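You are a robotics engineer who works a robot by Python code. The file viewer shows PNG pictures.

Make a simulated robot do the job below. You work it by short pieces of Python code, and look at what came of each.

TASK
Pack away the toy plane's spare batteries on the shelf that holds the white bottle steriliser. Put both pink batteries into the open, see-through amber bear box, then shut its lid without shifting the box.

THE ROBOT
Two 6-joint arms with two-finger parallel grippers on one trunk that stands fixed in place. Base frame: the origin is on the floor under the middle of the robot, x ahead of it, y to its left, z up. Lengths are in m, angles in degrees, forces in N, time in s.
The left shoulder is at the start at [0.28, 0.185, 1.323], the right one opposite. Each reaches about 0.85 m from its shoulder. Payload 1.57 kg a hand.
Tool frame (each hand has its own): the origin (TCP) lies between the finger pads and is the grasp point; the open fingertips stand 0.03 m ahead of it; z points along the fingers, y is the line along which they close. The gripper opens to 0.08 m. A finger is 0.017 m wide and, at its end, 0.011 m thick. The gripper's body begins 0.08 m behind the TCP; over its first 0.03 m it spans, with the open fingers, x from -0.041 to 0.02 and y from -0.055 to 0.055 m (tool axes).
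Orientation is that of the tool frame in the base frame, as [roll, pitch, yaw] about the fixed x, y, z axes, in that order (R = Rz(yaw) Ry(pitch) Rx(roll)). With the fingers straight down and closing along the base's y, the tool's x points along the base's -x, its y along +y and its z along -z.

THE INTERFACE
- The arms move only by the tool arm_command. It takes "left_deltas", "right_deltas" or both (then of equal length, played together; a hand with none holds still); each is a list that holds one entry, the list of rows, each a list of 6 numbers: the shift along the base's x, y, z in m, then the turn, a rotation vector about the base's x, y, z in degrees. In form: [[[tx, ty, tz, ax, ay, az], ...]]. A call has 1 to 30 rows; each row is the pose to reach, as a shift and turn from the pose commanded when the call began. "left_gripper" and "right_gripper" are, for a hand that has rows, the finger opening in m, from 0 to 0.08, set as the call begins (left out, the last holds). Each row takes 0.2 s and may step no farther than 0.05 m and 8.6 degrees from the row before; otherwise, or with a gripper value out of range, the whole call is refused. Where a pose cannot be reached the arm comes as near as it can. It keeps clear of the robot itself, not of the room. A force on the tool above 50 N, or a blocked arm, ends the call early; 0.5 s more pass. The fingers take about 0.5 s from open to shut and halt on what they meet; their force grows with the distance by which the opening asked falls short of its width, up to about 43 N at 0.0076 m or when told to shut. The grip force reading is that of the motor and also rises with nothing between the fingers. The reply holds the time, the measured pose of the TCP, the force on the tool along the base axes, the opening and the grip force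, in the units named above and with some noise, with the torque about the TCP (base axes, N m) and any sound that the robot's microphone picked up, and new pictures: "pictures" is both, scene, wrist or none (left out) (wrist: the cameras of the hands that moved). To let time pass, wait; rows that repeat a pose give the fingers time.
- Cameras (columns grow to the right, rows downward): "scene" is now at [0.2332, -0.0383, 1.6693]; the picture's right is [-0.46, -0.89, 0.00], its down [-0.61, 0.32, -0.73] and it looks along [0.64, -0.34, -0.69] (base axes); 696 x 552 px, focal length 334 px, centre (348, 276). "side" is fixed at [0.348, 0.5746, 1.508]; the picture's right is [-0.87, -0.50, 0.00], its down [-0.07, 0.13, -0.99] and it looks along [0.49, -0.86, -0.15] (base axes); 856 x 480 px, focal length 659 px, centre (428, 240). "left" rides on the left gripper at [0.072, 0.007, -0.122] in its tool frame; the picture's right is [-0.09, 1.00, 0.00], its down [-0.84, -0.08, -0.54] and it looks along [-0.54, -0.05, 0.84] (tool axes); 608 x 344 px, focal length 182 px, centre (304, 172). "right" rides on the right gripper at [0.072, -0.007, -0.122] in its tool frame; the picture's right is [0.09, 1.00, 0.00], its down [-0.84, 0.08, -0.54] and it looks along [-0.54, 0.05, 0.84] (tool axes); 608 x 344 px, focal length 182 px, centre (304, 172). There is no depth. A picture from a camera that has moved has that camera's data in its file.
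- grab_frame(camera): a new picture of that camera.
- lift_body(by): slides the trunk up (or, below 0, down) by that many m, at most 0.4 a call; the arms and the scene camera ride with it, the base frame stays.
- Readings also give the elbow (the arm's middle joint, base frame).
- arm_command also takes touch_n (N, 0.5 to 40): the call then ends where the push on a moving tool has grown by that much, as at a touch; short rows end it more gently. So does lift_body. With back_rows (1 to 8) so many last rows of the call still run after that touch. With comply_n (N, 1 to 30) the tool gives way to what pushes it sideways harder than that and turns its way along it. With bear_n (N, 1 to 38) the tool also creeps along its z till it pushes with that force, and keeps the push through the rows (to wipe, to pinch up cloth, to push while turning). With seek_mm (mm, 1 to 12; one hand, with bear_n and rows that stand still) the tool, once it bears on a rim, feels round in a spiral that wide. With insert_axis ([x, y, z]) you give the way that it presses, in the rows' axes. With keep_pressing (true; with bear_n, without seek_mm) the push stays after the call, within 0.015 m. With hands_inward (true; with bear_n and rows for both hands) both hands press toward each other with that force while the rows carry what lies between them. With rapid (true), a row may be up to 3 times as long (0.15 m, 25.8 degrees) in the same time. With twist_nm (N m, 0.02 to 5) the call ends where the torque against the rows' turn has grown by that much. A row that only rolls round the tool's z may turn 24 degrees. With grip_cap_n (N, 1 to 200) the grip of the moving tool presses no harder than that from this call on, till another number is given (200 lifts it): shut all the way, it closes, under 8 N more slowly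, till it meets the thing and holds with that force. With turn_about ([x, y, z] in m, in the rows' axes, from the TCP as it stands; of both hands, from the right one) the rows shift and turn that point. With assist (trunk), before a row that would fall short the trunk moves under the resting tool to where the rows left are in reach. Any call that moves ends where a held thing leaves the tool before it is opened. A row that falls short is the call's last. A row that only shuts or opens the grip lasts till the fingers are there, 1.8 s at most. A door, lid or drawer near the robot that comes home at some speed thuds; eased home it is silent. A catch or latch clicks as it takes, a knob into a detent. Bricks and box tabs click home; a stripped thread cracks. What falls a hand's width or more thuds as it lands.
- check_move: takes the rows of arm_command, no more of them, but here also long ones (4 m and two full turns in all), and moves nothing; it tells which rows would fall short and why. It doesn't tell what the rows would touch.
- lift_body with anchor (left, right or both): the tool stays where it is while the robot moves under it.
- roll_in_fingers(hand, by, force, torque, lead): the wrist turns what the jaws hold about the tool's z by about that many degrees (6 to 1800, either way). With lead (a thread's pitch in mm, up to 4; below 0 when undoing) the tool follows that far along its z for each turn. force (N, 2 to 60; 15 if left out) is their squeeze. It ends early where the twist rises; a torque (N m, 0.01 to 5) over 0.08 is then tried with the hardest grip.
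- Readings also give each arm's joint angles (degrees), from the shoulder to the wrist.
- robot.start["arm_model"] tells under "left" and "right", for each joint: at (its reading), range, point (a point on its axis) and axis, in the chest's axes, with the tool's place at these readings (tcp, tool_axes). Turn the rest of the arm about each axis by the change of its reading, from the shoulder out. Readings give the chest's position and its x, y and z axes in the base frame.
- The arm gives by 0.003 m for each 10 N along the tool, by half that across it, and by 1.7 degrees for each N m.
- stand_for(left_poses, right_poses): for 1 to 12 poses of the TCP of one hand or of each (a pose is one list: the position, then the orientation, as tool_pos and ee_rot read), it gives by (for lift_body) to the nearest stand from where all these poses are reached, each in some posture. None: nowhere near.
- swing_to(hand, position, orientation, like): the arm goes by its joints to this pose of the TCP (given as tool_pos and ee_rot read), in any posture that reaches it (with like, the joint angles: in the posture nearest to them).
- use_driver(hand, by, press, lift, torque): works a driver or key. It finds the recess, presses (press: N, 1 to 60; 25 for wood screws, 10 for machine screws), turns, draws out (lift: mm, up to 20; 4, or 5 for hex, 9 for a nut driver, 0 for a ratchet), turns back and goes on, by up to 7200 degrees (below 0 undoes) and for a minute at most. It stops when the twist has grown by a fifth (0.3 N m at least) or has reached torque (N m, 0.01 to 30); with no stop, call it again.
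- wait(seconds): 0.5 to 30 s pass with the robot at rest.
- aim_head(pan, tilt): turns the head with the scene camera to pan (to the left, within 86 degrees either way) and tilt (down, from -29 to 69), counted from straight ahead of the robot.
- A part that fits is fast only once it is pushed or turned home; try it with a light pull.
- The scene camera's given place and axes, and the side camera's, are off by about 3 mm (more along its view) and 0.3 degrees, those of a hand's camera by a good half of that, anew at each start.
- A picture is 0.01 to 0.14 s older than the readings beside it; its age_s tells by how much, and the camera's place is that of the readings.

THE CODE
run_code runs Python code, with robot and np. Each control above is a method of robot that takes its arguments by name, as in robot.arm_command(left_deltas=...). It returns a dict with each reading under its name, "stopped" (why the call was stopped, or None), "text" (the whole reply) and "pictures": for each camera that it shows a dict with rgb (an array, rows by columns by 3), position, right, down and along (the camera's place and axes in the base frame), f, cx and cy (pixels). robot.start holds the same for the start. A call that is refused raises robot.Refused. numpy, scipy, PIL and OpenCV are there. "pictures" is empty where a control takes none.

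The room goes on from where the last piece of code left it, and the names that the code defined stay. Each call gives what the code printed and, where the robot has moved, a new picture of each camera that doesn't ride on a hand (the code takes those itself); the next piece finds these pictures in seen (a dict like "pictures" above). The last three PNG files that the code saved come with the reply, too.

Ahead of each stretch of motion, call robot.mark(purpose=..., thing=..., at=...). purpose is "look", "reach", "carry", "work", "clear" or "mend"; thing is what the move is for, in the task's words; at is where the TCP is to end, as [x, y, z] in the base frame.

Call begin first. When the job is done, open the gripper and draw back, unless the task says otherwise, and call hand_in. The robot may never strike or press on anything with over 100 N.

Request:
begin()

```text
The code runs in /workdir/runs/start0.
clock: 0.0
left_tool_pos: [0.5931, 0.1373, 1.501]
left_ee_rot: [-180.0, 0.0, 180.0]
left_force: [-0.5, 0.2, -1.2]
left_torque: [-0.01, -0.02, 0.01]
left_width: 0.08
left_finger_force: 0.1
left_joint angles: [-8.6, -0.4, 0.0, 82.6, 0.0, 97.8, 8.6]
left_elbow: [0.3125, 0.1795, 1.6516]
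right_tool_pos: [0.484, -0.37, 1.4115]
right_ee_rot: [-179.9, 0.0, 180.0]
right_force: [-0.1, 0.4, 0.6]
right_torque: [0.02, -0.04, 0.02]
right_width: 0.0802
right_finger_force: 0.1
right_joint angles: [42.3, -9.3, 0.0, 109.2, 0.0, 80.1, -42.3]
right_elbow: [0.267, -0.1729, 1.6535]
trunk travel left (down, up): [-0.918, 0.072]
chest position: [0.2804, -0.0004, 1.3234]
chest axes: [[1.0, -0.0002, -0.0001], [0.0002, 1.0, 0.0], [0.0001, 0.0, 1.0]]
head pan, tilt: [-27.6, 43.5]
at 0 s; pictures: scene, side
```

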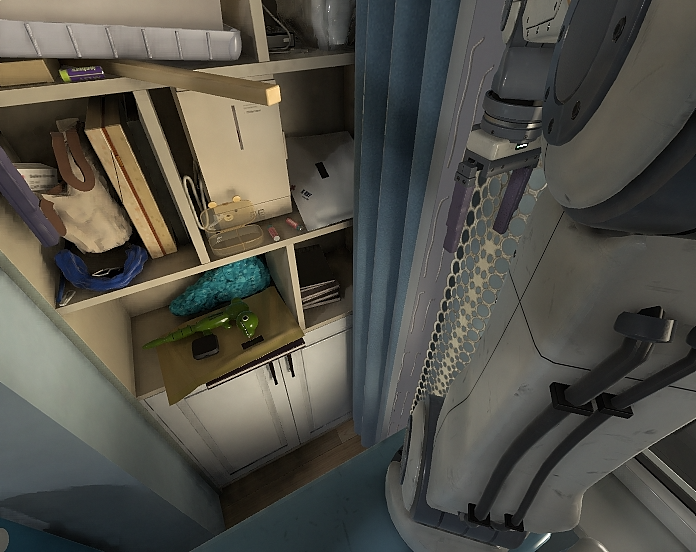

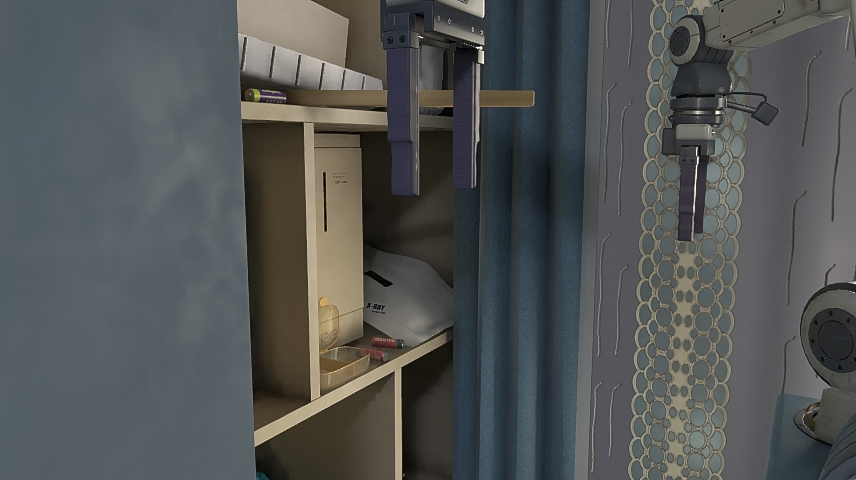

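```python
from PIL import Image
import json
print(robot.start.keys())
print(robot.start['text'])
print(robot.start['arm_model'])
for k,v in robot.start['pictures'].items():
    print(k,{a:b for a,b in v.items() if a!='rgb'})
def crop(p,box,s,name):
    im=Image.fromarray(np.array(p['rgb']).astype(np.uint8)).crop(box)
    im=im.resize((im.width*s,im.height*s),Image.LANCZOS); im.save(name)
P0=robot.start['pictures']
crop(P0['scene'],(180,170,330,280),7,'a.png')
crop(P0['side'],(290,270,440,410),7,'b.png')
l=robot.grab_frame(camera='left'); print(l.keys()); print(l['text'])
crop(l['pictures']['left'],(0,0,608,344),2,'c.png')
```

```text
dict_keys(['stopped', 'text', 'clock', 'left_tool_pos', 'left_ee_rot', 'left_force', 'left_torque', 'left_width', 'left_finger_force', 'left_joint angles', 'left_elbow', 'right_tool_pos', 'right_ee_rot', 'right_force', 'right_torque', 'right_width', 'right_finger_force', 'right_joint angles', 'right_elbow', 'trunk travel left (down, up)', 'chest position', 'chest axes', 'head pan, tilt', 'pictures', 'arm_model'])
clock: 0.0
left_tool_pos: [0.5931, 0.1373, 1.501]
left_ee_rot: [-180.0, 0.0, 180.0]
left_force: [-0.5, 0.2, -1.2]
left_torque: [-0.01, -0.02, 0.01]
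left_width: 0.08
left_finger_force: 0.1
left_joint angles: [-8.6, -0.4, 0.0, 82.6, 0.0, 97.8, 8.6]
left_elbow: [0.3125, 0.1795, 1.6516]
right_tool_pos: [0.484, -0.37, 1.4115]
right_ee_rot: [-179.9, 0.0, 180.0]
right_force: [-0.1, 0.4, 0.6]
right_torque: [0.02, -0.04, 0.02]
right_width: 0.0802
right_finger_force: 0.1
right_joint angles: [42.3, -9.3, 0.0, 109.2, 0.0, 80.1, -42.3]
right_elbow: [0.267, -0.1729, 1.6535]
trunk travel left (down, up): [-0.918, 0.072]
chest position: [0.2804, -0.0004, 1.3234]
chest axes: [[1.0, -0.0002, -0.0001], [0.0002, 1.0, 0.0], [0.0001, 0.0, 1.0]]
head pan, tilt: [-27.6, 43.5]
{'left': {'at': [-8.62, -0.42, 0.0, 82.63, 0.0, 97.79, 8.61], 'range': [[-112.0, 112.0], [-18.0, 155.0], [0.0, 0.0], [2.0, 147.0], [-164.0, 164.0], [-115.0, 115.0], [-172.0, 172.0]], 'point': [[-0.0001, 0.185, -0.0999], [-0.0001, 0.185, 0.0001], [-0.0008, 0.1851, 0.0987], [0.0326, 0.1801, 0.329], [0.1192, 0.1669, 0.3768], [0.3133, 0.1375, 0.4036], [0.3133, 0.1375, 0.3336]], 'axis': [[-0.0001, 0.0, 1.0], [0.1499, 0.9887, 0.0], [0.0, 0.0, 0.0], [0.1499, 0.9887, 0.0], [-0.9796, 0.1485, -0.1356], [0.1499, 0.9887, 0.0], [-0.0001, 0.0, 1.0]], 'slides': [False, False, False, False, False, False, False], 'tcp': [0.3133, 0.1375, 0.1786], 'tool_axes': [[-1.0, 0.0002, -0.0001], [0.0002, 1.0, 0.0], [0.0001, 0.0, -1.0]]}, 'right': {'at': [42.33, -9.28, 0.0, 109.21, -0.01, 80.08, -42.32], 'range': [[-112.0, 112.0], [-18.0, 155.0], [0.0, 0.0], [2.0, 147.0], [-164.0, 164.0], [-115.0, 115.0], [-172.0, 172.0]], 'point': [[-0.0001, -0.185, -0.0999], [-0.0001, -0.185, 0.0001], [-0.0118, -0.1743, 0.0974], [-0.0134, -0.1729, 0.3301], [0.059, -0.2389, 0.349], [0.2033, -0.3703, 0.3148], [0.2033, -0.3703, 0.2448]], 'axis': [[0.0001, 0.0, -1.0], [0.6734, 0.7393, 0.0], [0.0, 0.0, 0.0], [0.6734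, 0.7393, 0.0], [0.7282, -0.6633, -0.1725], [0.6734, 0.7393, -0.0001], [-0.0002, 0.0001, -1.0]], 'slides': [False, False, False, False, False, False, False], 'tcp': [0.2033, -0.3703, 0.0898], 'tool_axes': [[-1.0, 0.0001, 0.0002], [0.0001, 1.0, 0.0001], [-0.0002, 0.0001, -1.0]]}}
scene {'position': array([ 0.2332, -0.0383,  1.6693]), 'right': array([-0.4641, -0.8858,  0.    ]), 'down': array([-0.6094,  0.3193, -0.7257]), 'along': array([ 0.6428, -0.3368, -0.688 ]), 'f': 334.1, 'cx': 348.0, 'cy': 276.0, 'age_s': 0.045}
right {'position': array([ 0.4112, -0.378 ,  1.534 ]), 'right': array([-9.290e-02,  9.957e-01, -6.000e-04]), 'down': array([0.8376, 0.0785, 0.5406]), 'along': array([ 0.5383,  0.0497, -0.8412]), 'f': 182.1, 'cx': 304.0, 'cy': 172.0, 'age_s': 0.017}
left {'position': array([0.5222, 0.1441, 1.6227]), 'right': array([ 0.0931,  0.9956, -0.0024]), 'down': array([ 0.8362, -0.0769,  0.543 ]), 'along': array([ 0.5404, -0.0526, -0.8397]), 'f': 182.1, 'cx': 304.0, 'cy': 172.0, 'age_s': 0.03}
side {'position': array([0.348 , 0.5746, 1.508 ]), 'right': array([-0.8666, -0.499 ,  0.    ]), 'down': array([-0.0736,  0.1278, -0.9891]), 'along': array([ 0.4935, -0.8571, -0.1475]), 'f': 659.4, 'cx': 428.0, 'cy': 240.0, 'age_s': 0.125}
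dict_keys(['stopped', 'text', 'taken', 'pictures'])
taken
at 0 s; pictures: a.png, b.png, c.png
```

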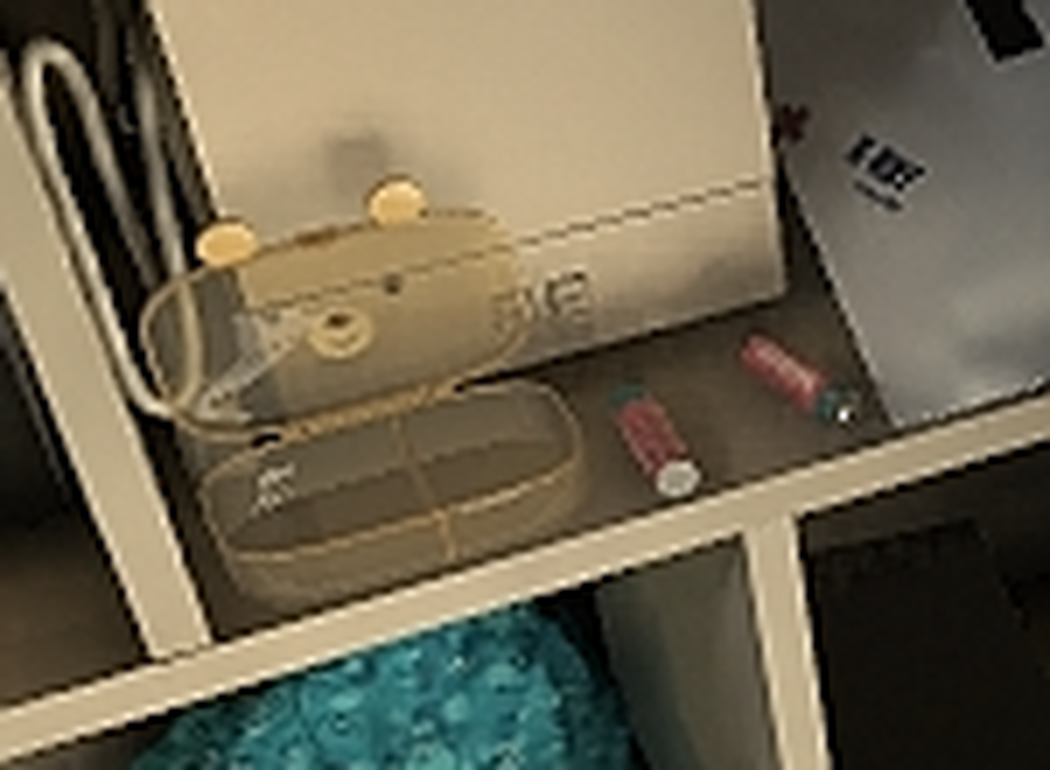

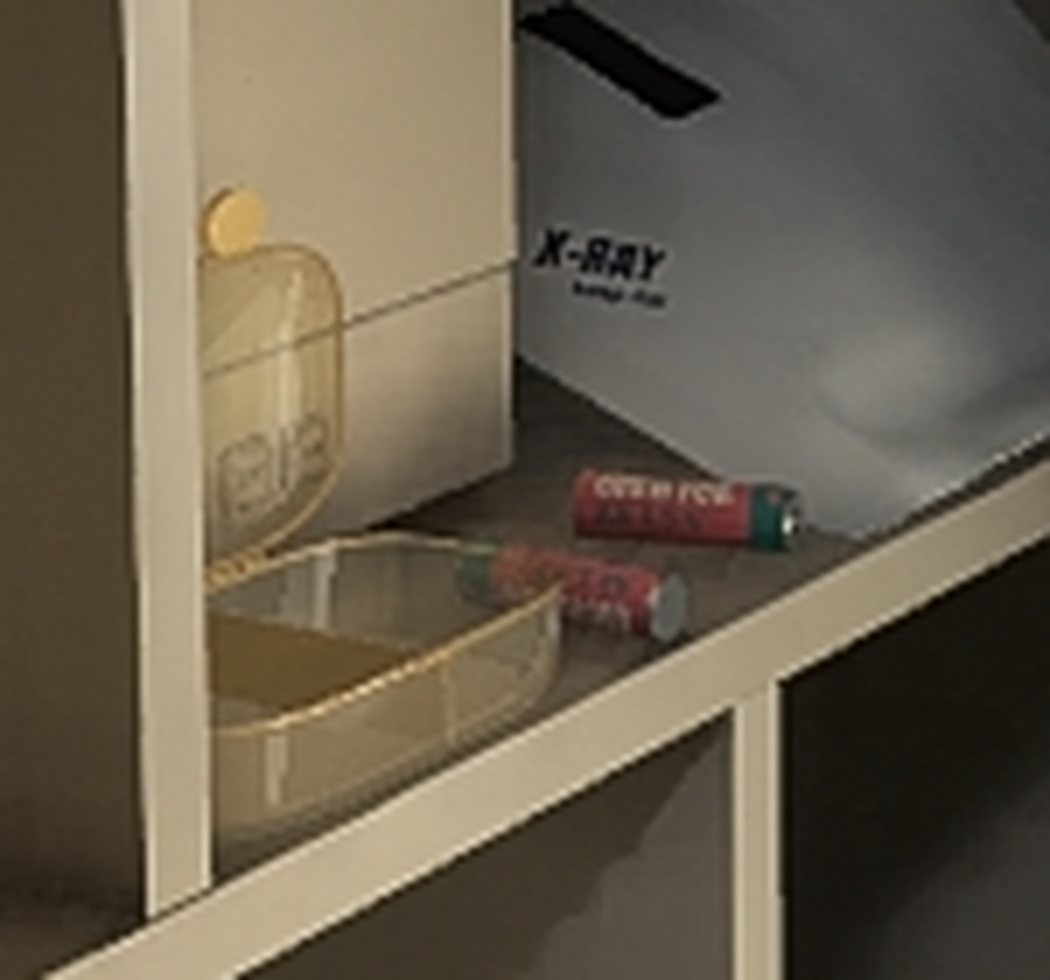

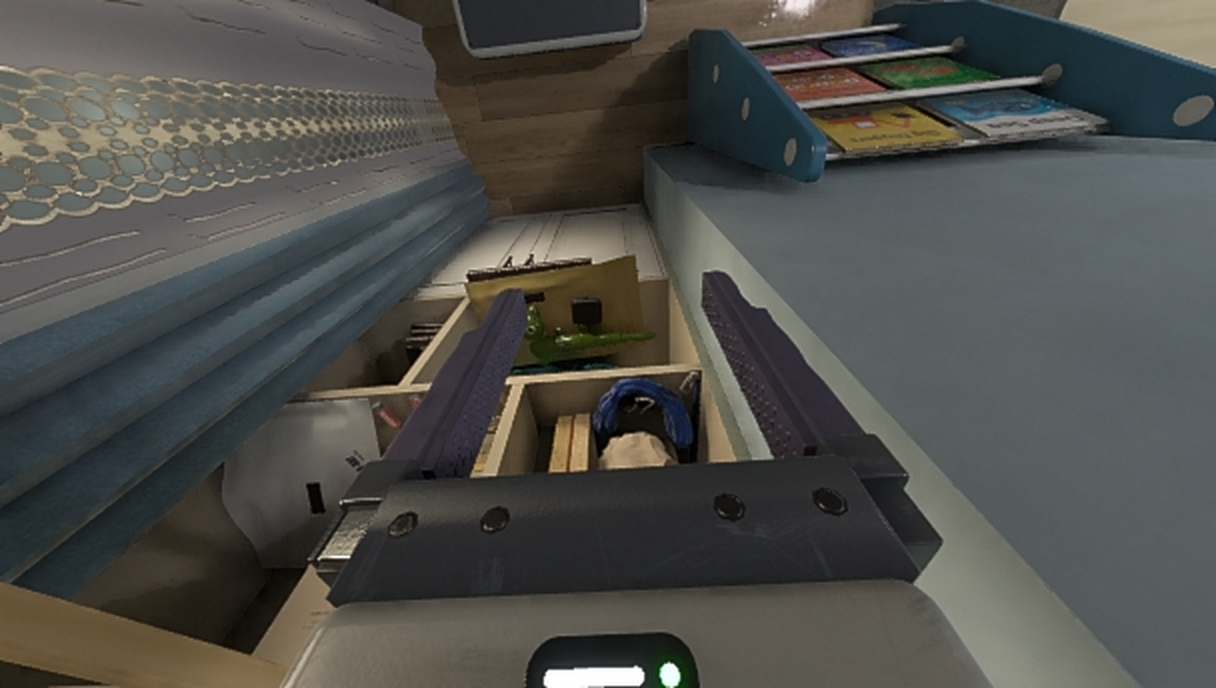

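```python
def ray(p,u,v):
    d=np.array(p['along'])+np.array(p['right'])*(u-p['cx'])/p['f']+np.array(p['down'])*(v-p['cy'])/p['f']
    return np.array(p['position']),d/np.linalg.norm(d)
def tri(*obs):
    A=np.zeros((3,3));b=np.zeros(3);R=[]
    for p,u,v in obs:
        o,d=ray(p,u,v);M=np.eye(3)-np.outer(d,d);A+=M;b+=M@o;R.append((o,M))
    x=np.linalg.solve(A,b)
    return x.round(4),[round(float(np.linalg.norm(M@(x-o))),4) for o,M in R]
def onp(p,u,v,val,ax=2):
    o,d=ray(p,u,v);return (o+d*(val-o[ax])/d[ax]).round(4)
def proj(p,X):
    d=np.array(X)-p['position'];z=d@p['along']
    return np.array([p['cx']+p['f']*(d@p['right'])/z,p['cy']+p['f']*(d@p['down'])/z]).T
S=P0['scene'];D=P0['side']
sc=lambda u,v:(S,180+u/7,170+v/7)
sd=lambda u,v:(D,290+u/7,270+v/7)
print('b1 near',tri(sc(678,478),sd(672,606)))
print('b1 far',tri(sc(625,395),sd(462,566)))
print('b2 near',tri(sc(845,412),sd(795,520)))
print('b2 far',tri(sc(750,348),sd(578,500)))
print('ear R',tri(sc(397,202),sd(237,220)))
print('divider base right',tri(sc(213,643),sd(212,885)))
print('divider base left',tri(sc(152,660),sd(148,915)))
print('ster corner',tri(sc(785,295),sd(515,465)))
print('ster line',tri(sc(772,182),sd(515,262)))
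print('box div front top',tri(sc(442,512),sd(447,660)))
print('box div front bot',tri(sc(452,560),sd(450,742)))
print('lower div top',tri(sc(745,533),sd(735,705)),tri(sc(797,517),sd(778,683)))
print('stick end',tri((S,273,94),(D,533,98)))
print('div top',tri((S,146,90),(D,314,123)))
r=robot.grab_frame(camera='right')
crop(r['pictures']['right'],(0,0,608,344),2,'c.png')
crop(S,(0,0,400,330),3,'a.png')
crop(D,(200,0,640,480),2,'b.png')
```

```text
b1 near (array([ 0.8514, -0.179 ,  1.206 ]), [0.0008, 0.0008])
b1 far (array([ 0.9035, -0.1781,  1.2064]), [0.001, 0.001])
b2 near (array([ 0.8608, -0.2412,  1.2057]), [0.0008, 0.0008])
b2 far (array([ 0.9068, -0.2248,  1.2082]), [0.0017, 0.0017])
ear R (array([ 0.9153, -0.1223,  1.2904]), [0.0004, 0.0004])
divider base right (array([ 0.8476, -0.028 ,  1.1992]), [0.0003, 0.0003])
divider base left (array([ 0.847 , -0.0101,  1.2001]), [0.0003, 0.0003])
ster corner (array([ 0.9409, -0.2497,  1.2037]), [0.0009, 0.0009])
ster line (array([ 0.94  , -0.2501,  1.2505]), [0.0004, 0.0004])
box div front top (array([ 0.8532, -0.1044,  1.2171]), [0.0013, 0.0013])
box div front bot (array([ 0.8513, -0.1031,  1.2008]), [0.0003, 0.0003])
lower div top (array([ 0.8478, -0.197 ,  1.1796]), [0.0003, 0.0003]) (array([ 0.8493, -0.2161,  1.1784]), [0.0004, 0.0004])
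stick end (array([ 0.6293, -0.1534,  1.5596]), [0.0022, 0.0022])
div top (array([ 0.8471, -0.0283,  1.5302]), [0.001, 0.001])
at 0 s; pictures: c.png, a.png, b.png
```

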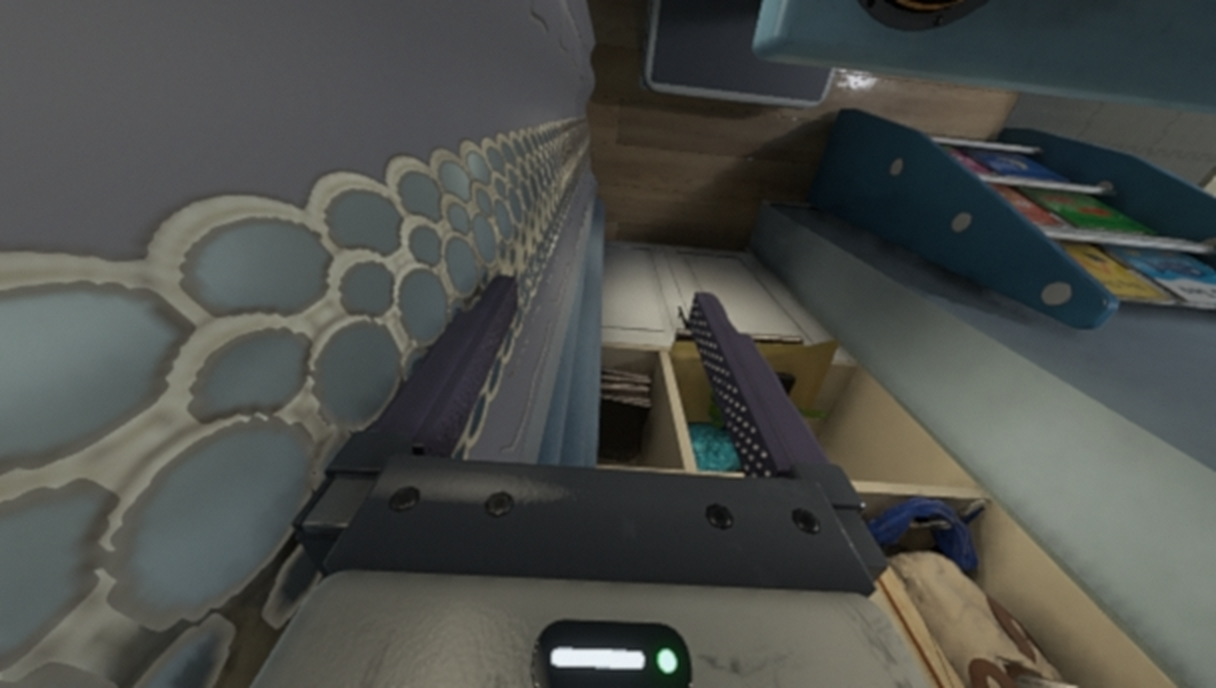

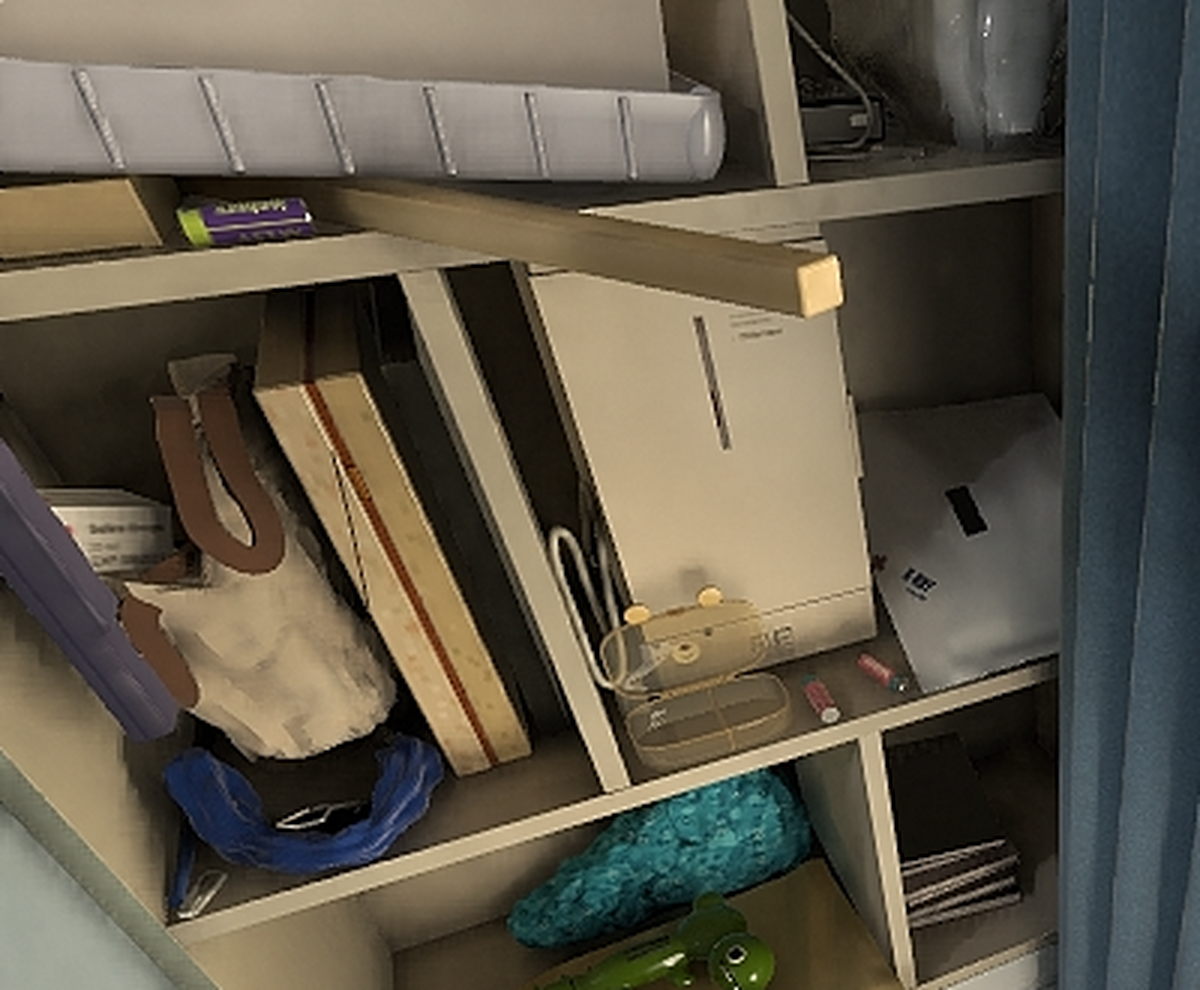

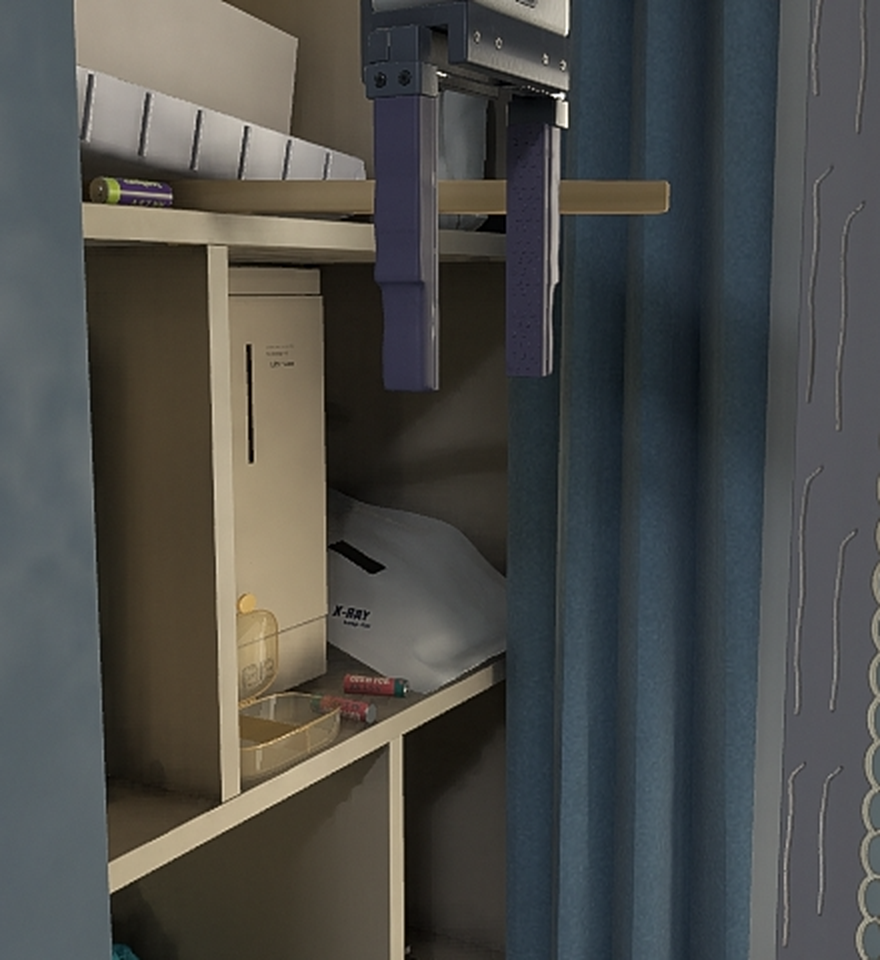

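```python
def avg(cam,n=8):
    ps=[robot.grab_frame(camera=cam)['pictures'][cam] for i in range(n)]
    p=dict(ps[-1]); p['rgb']=np.mean([np.array(q['rgb'],float) for q in ps],0); return p
S=avg('scene');D=avg('side')
print({a:b for a,b in S.items() if a!='rgb'})
from PIL import ImageDraw
def crop(p,box,s,name,pts=None,gain=1.0,lines=None):
    im=Image.fromarray(np.clip(np.array(p['rgb'])*gain,0,255).astype(np.uint8)).crop(box)
    im=im.resize((im.width*s,im.height*s),Image.BICUBIC)
    d=ImageDraw.Draw(im)
    f=lambda X:tuple((proj(p,X)-np.array(box[:2]))*s)
    for X in (pts if pts is not None else []):
        u,v=f(X);d.ellipse((u-2,v-2,u+2,v+2),fill=(0,255,0))
    for L in (lines or []):
        d.line([f(X) for X in L],fill=(0,255,255),width=1)
    im.save(name)
crop(S,(190,185,280,265),12,'a.png',gain=1.3)
crop(D,(305,290,385,400),10,'b.png',gain=1.3)
```

```text
{'position': array([ 0.2332, -0.0383,  1.6693]), 'right': array([-0.4639, -0.8859,  0.    ]), 'down': array([-0.6095,  0.3192, -0.7257]), 'along': array([ 0.6429, -0.3367, -0.688 ]), 'f': 334.1, 'cx': 348.0, 'cy': 276.0, 'age_s': 0.049}
at 0 s; pictures: a.png, b.png
```

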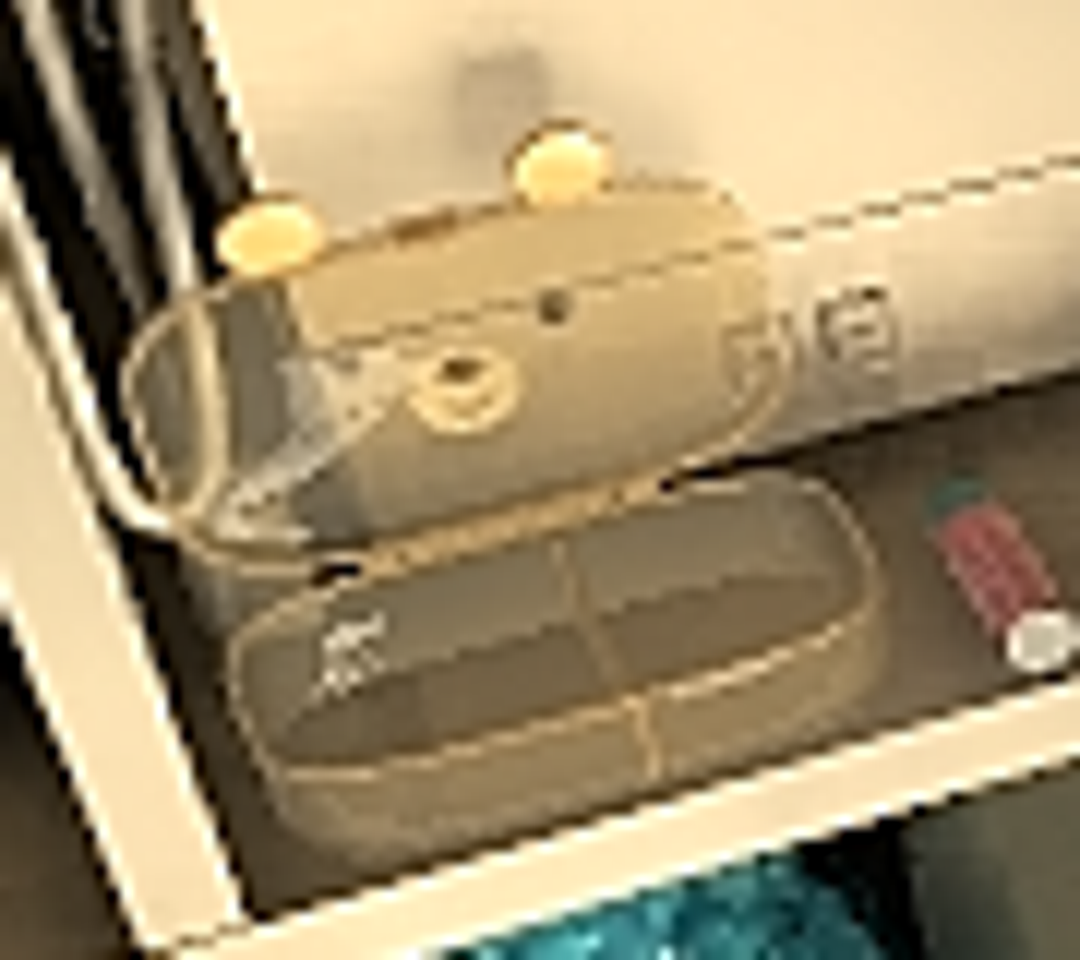

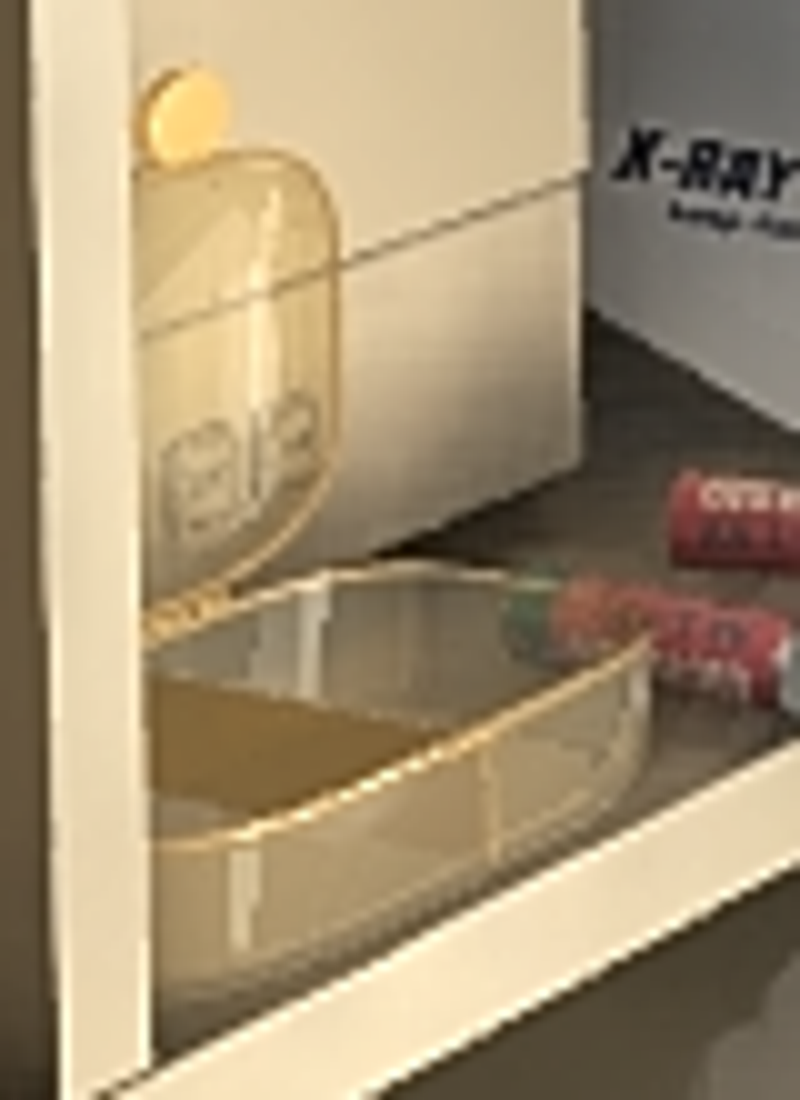

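```python
from scipy.optimize import least_squares
from scipy.spatial.transform import Rotation as Rot
def rrect(a,b,r,n=40):
    pts=[]
    for (sx,sy,t0) in [(1,1,0),(-1,1,90),(-1,-1,180),(1,-1,270)]:
        for t in np.radians(np.linspace(t0,t0+90,n)):
            pts.append([sx*(a-r)+r*np.cos(t),sy*(b-r)+r*np.sin(t),0])
    pts.append(pts[0]);return np.array(pts)
def dseg(q,L):
    A=L[:-1];B=L[1:];d=B-A;t=np.clip(((q-A)*d).sum(1)/((d*d).sum(1)+1e-12),0,1)
    return np.min(np.linalg.norm(A+d*t[:,None]-q,axis=1))
rimS=np.array([(232,670),(250,630),(290,603),(245,720),(280,770),(340,776),(420,760),(520,730),(620,703),(720,678),(800,650),(860,612),(877,570),(850,520),(815,485),(760,475),(710,485)])/12+[190,185]
rimD=np.array([(165,845),(230,835),(300,812),(400,772),(500,725),(600,675),(645,645),(550,585),(480,575),(420,567),(350,573),(280,590)])/10+[305,290]
lidS=np.array([(125,385),(150,325),(200,293),(345,250),(480,212),(640,183),(700,187),(745,225),(790,350),(765,410),(700,460),(150,470),(190,545),(260,570)])/12+[190,185]
lidD=np.array([(240,150),(290,157),(325,190),(338,250),(340,400),(330,480),(290,540),(245,578),(140,170)])/10+[305,290]
def model(q):
    cx,cy,z,yaw,a,b,r,ang,hx,hz=q
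    R=Rot.from_euler('z',yaw,degrees=True).as_matrix()
    base=rrect(a,b,r)
    rim=base@R.T+[cx,cy,z]
    Ry=Rot.from_euler('y',ang,degrees=True).as_matrix()
    lid=((base-[a,0,0])@Ry.T+[a+hx,0,hz])@R.T+[cx,cy,z]
    return rim,lid
def res(q):
    rim,lid=model(q);o=[]
    for p,L,pts in [(S,rim,rimS),(D,rim,rimD),(S,lid,lidS),(D,lid,lidD)]:
        pl=proj(p,L);o+=[dseg(x,pl) for x in pts]
    return o
f=least_squares(res,[0.882,-0.097,1.22,0,0.03,0.06,0.02,95,0.002,0.003],x_scale=[.001]*3+[1]+[.001]*3+[1,.001,.001])
print(f.x.round(4),np.std(f.fun)); Q=f.x
rim,lid=model(Q)
crop(S,(190,185,280,265),12,'a.png',gain=1.3,lines=[rim,lid])
crop(D,(305,290,385,400),10,'b.png',gain=1.3,lines=[rim,lid])
s2=lambda u,v:(S,190+u/12,185+v/12)
d2=lambda u,v:(D,305+u/10,290+v/10)
print('earR',tri(s2(560,166),d2(188,115)))
print('earL',onp(*s2(268,238),1.2904))
print('tab',onp(*s2(425,228),1.283))
print('div top back',onp(*s2(557,545),1.217),'front',tri(s2(640,703),d2(483,752)))
print('div front bot',tri(s2(655,778),d2(494,862)))
```

```text
[ 8.81600e-01 -9.65000e-02  1.21950e+00 -4.68800e-01  3.06000e-02
  5.80000e-02  2.30000e-02  9.22557e+01  1.80000e-03  3.10000e-03] 0.19472853078805166
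earR (array([ 0.9153, -0.1222,  1.2904]), [0.0005, 0.0005])
earL [ 0.9159 -0.0702  1.2904]
tab [ 0.9195 -0.0968  1.283 ]
div top back [ 0.9097 -0.1031  1.217 ] front (array([ 0.8541, -0.1045,  1.2155]), [0.0011, 0.0011])
div front bot (array([ 0.8514, -0.1032,  1.2008]), [0.0007, 0.0007])
at 0 s; pictures: a.png, b.png
```

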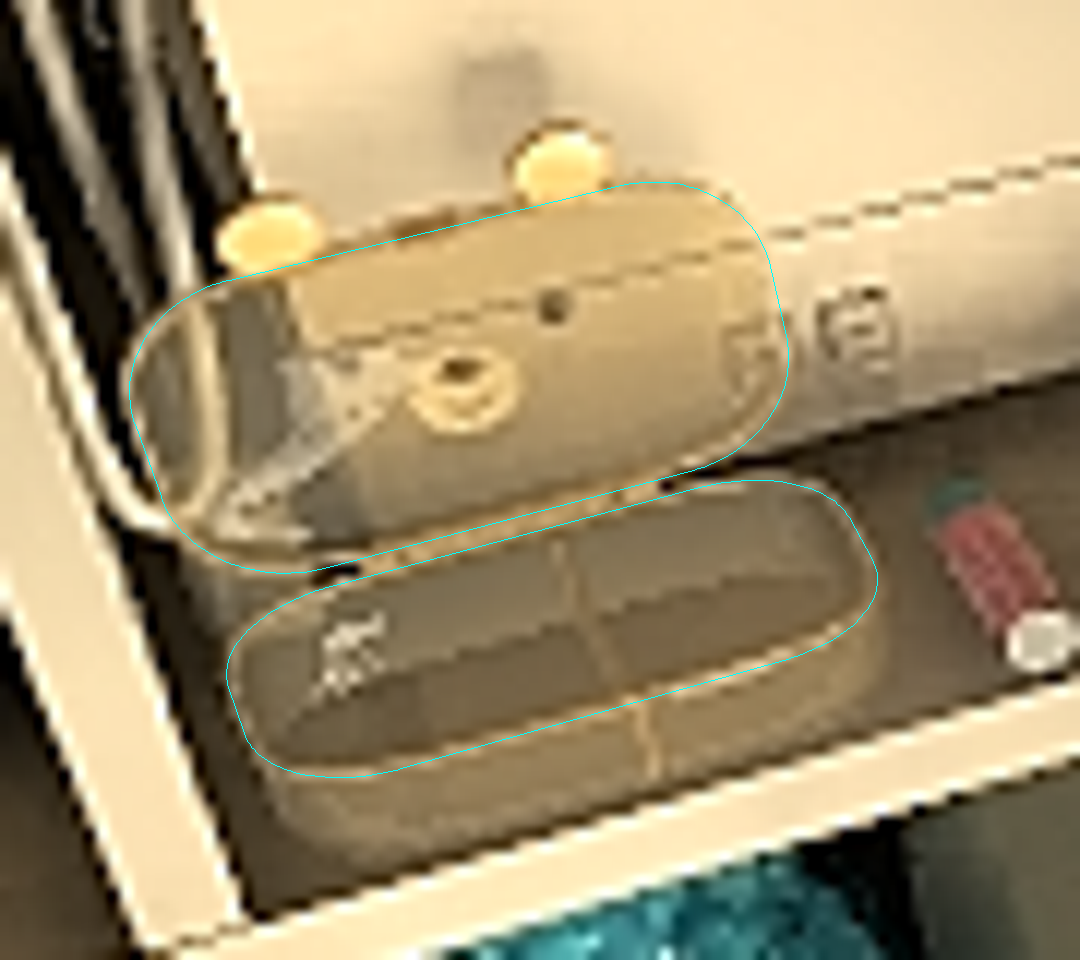

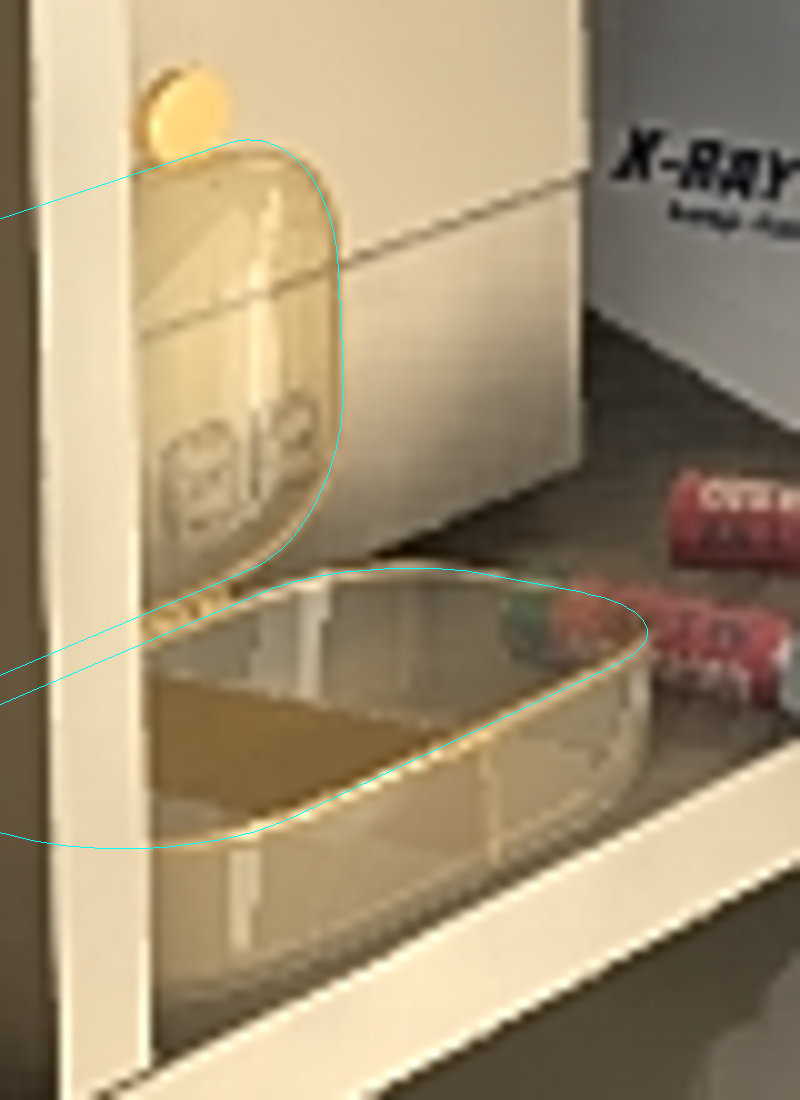

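```python
def Rtool(tilt,yaw=0):
    R0=np.diag([-1.,1,-1])
    return Rot.from_euler('z',yaw,degrees=True).as_matrix()@Rot.from_euler('y',-tilt,degrees=True).as_matrix()@R0
def eul(R): return Rot.from_matrix(R).as_euler('xyz',degrees=True)
print(Rtool(25).round(3))
def tcp_from_tip(tip,R): return np.array(tip)-0.03*R[:,2]
poses=[list(tcp_from_tip(t,R))+list(eul(R)) for t,R in [((0.878,-0.179,1.205),Rtool(25)),((0.885,-0.233,1.205),Rtool(25,19)),((0.882,-0.076,1.24),Rtool(25)),((0.93,-0.096,1.3),Rtool(45))]]
print(robot.stand_for(right_poses=[[float(x) for x in p] for p in poses])['text'])
robot.mark(purpose='reach',thing='pink battery',at=[0.84,-0.18,1.28])
r=robot.lift_body(by=-0.16); print(r['text'])
```

```text
[[-0.906  0.     0.423]
 [ 0.     1.     0.   ]
 [-0.423  0.    -0.906]]
by: 0.0
clock: 2.6
left_tool_pos: [0.5931, 0.1383, 1.3419]
left_ee_rot: [-180.0, 0.0, 180.0]
left_force: [0.1, 0.0, 1.0]
left_torque: [-0.03, -0.04, 0.0]
left_width: 0.08
left_finger_force: 0.1
left_joint angles: [-8.6, -0.3, 0.0, 82.4, 0.0, 97.9, 8.6]
left_elbow: [0.3102, 0.1801, 1.4923]
right_tool_pos: [0.4832, -0.3694, 1.2542]
right_ee_rot: [-179.9, 0.0, 180.0]
right_force: [-0.1, 0.3, -0.8]
right_torque: [-0.01, -0.01, 0.01]
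right_width: 0.0802
right_finger_force: 0.0
right_joint angles: [42.3, -9.3, 0.0, 108.9, 0.0, 80.3, -42.3]
right_elbow: [0.267, -0.1728, 1.4938]
trunk travel left (down, up): [-0.758, 0.232]
chest position: [0.2807, -0.0007, 1.1642]
chest axes: [[1.0, 0.0, -0.0001], [0.0, 1.0, 0.0], [0.0001, 0.0, 1.0]]
head pan, tilt: [-27.6, 43.5]
at 3 s; pictures: scene, side
```

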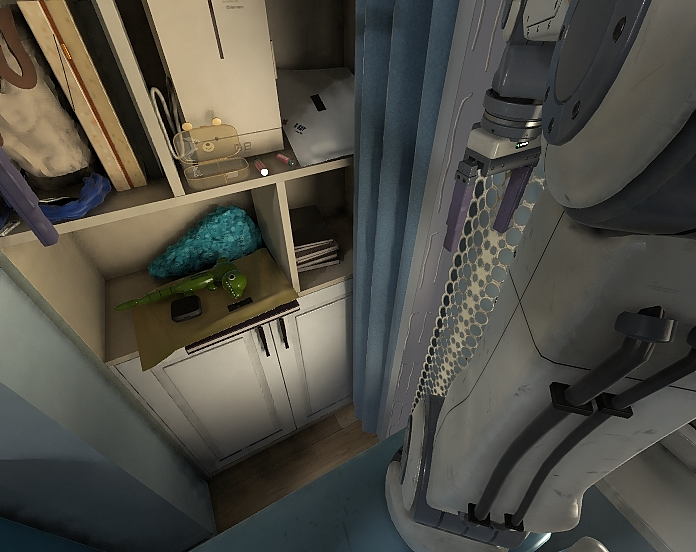

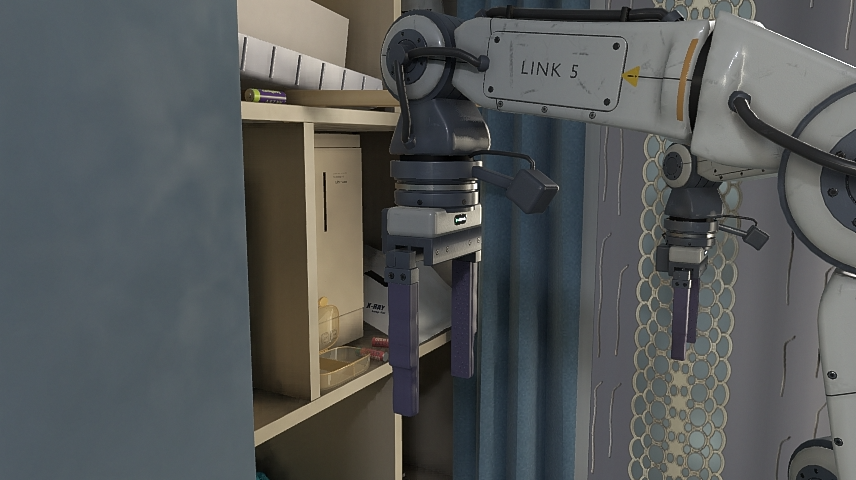

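```python
from scipy.interpolate import CubicSpline, PchipInterpolator
S2=avg('scene')
ps=np.array([robot.grab_frame(camera='right')['pictures']['right']['position'] for i in range(6)]);print(ps.mean(0),ps.std(0))
cmd={'p':np.array([0.4838,-0.3698,1.2530]),'R':Rtool(0)}
def rows_for(wps,speed=0.2,rs=30,minrows=2):
    P=np.array([cmd['p']]+[w[0] for w in wps])
    V=np.array([[0,0,0]]+[Rot.from_matrix(w[1]@cmd['R'].T).as_rotvec(degrees=True) for w in wps])
    dt=np.maximum(np.linalg.norm(np.diff(P,axis=0),axis=1)/speed,np.linalg.norm(np.diff(V,axis=0),axis=1)/rs)+1e-6
    t=np.r_[0,np.cumsum(dt)]
    n=int(min(30,max(minrows,np.ceil(t[-1]*1.3/0.2))))
    u=np.arange(1,n+1)/n; s=(0.4*u+0.6*(3*u*u-2*u**3))*t[-1]
    return PchipInterpolator(t,np.c_[P-cmd['p'],V])(s)
def short(r):
    print({k:r.get(k) for k in ['stopped','clock','right_tool_pos','right_ee_rot','right_force','right_width','right_finger_force','right_elbow','chest position']})
    ex=[l for l in r['text'].split('\n') if not l.startswith(('left_','right_','clock','trunk','chest','head'))]
    if ex: print(ex)
def go(wps,speed=0.2,rs=30,grip=None,check=False,minrows=2,**kw):
    rows=rows_for(wps,speed,rs,minrows)
    if check: print(robot.check_move(right_deltas=[rows.tolist()])['text']); return rows
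    if grip is not None: kw['right_gripper']=grip
    r=robot.arm_command(right_deltas=[rows.tolist()],**kw)
    if r['stopped'] is None: cmd['p']=np.array(wps[-1][0],float);cmd['R']=wps[-1][1]
    else: cmd['p']=np.array(r['right_tool_pos']);cmd['R']=Rot.from_euler('xyz',r['right_ee_rot'],degrees=True).as_matrix()
    short(r); print('cmd',cmd['p'].round(4)); return r
def T(tip,tilt,yaw=0):
    R=Rtool(tilt,yaw);return (tcp_from_tip(tip,R),R)
w=[(np.array([0.57,-0.27,1.265]),Rtool(8)),(np.array([0.70,-0.195,1.28]),Rtool(19)),T((0.858,-0.180,1.247),25)]
rows=go(w,check=True);print(len(rows))
```

```text
[ 0.4111 -0.3773  1.3748] [5.55111512e-17 0.00000000e+00 2.22044605e-16]
every row is in reach
14
at 3 s; pictures: scene, side
```

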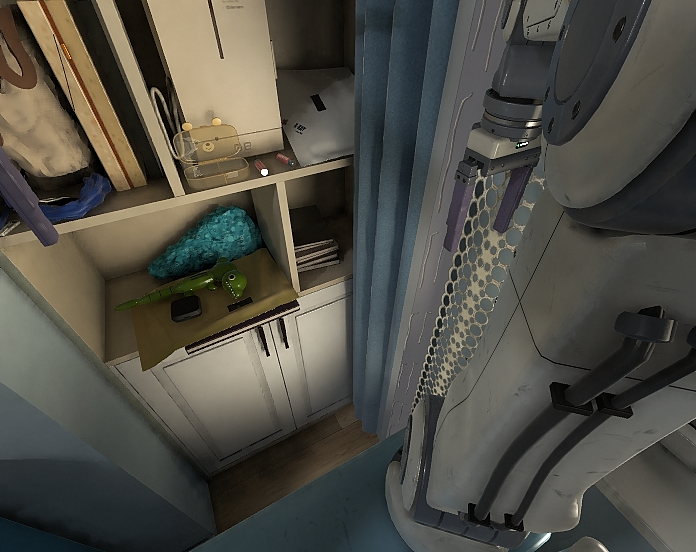

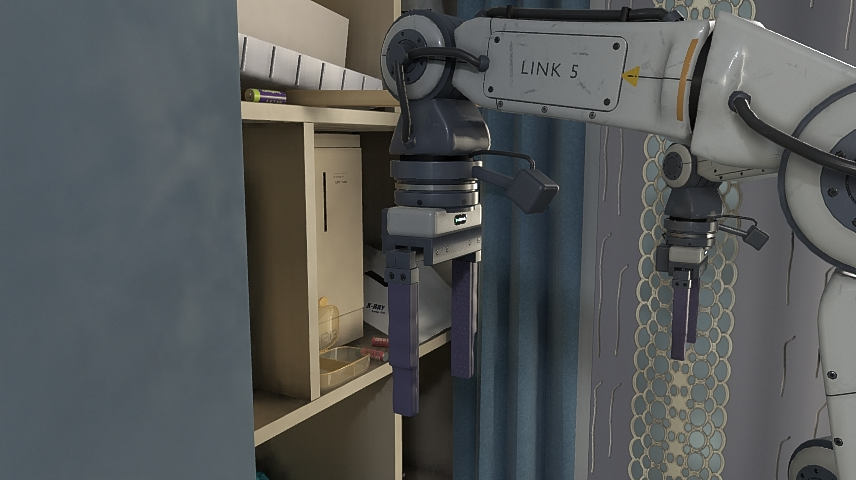

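```python
w=[(np.array([0.57,-0.27,1.253]),Rtool(8)),(np.array([0.70,-0.195,1.26]),Rtool(19)),T((0.858,-0.180,1.245),25)]
robot.mark(purpose='reach',thing='pink battery',at=w[-1][0].tolist())
r=go(w,grip=0.024)
W1=avg('right');D1=avg('side');S1=avg('scene')
print({a:b for a,b in W1.items() if a!='rgb'})
B1=np.array([[0.8514,-0.179,1.206],[0.9035,-0.1781,1.2064]]);B2=np.array([[0.8608,-0.2412,1.2057],[0.9068,-0.2248,1.2082]])
crop(W1,(0,0,608,344),2,'a.png')
crop(W1,(220,90,470,260),5,'b.png',lines=[rim,lid,B1,B2],gain=1.4)
```

```text
{'stopped': None, 'clock': 6.0, 'right_tool_pos': [0.8438, -0.1807, 1.2721], 'right_ee_rot': [179.9, 25.0, 179.9], 'right_force': [-0.3, 0.9, 0.3], 'right_width': 0.0237, 'right_finger_force': 0.1, 'right_elbow': [0.4567, -0.1832, 1.4417], 'chest position': [0.2807, -0.0007, 1.1646]}
["right joints allow a turn about the tool's z of: [170.0, -170.0]"]
cmd [ 0.8453 -0.18    1.2722]
{'position': array([ 0.7286, -0.1873,  1.3525]), 'right': array([-0.0825,  0.9959, -0.0372]), 'down': array([0.5284, 0.0753, 0.8456]), 'along': array([ 0.845 ,  0.0501, -0.5325]), 'f': 182.1, 'cx': 304.0, 'cy': 172.0, 'age_s': 0.025}
at 6 s; pictures: scene, side, a.png, b.png
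```

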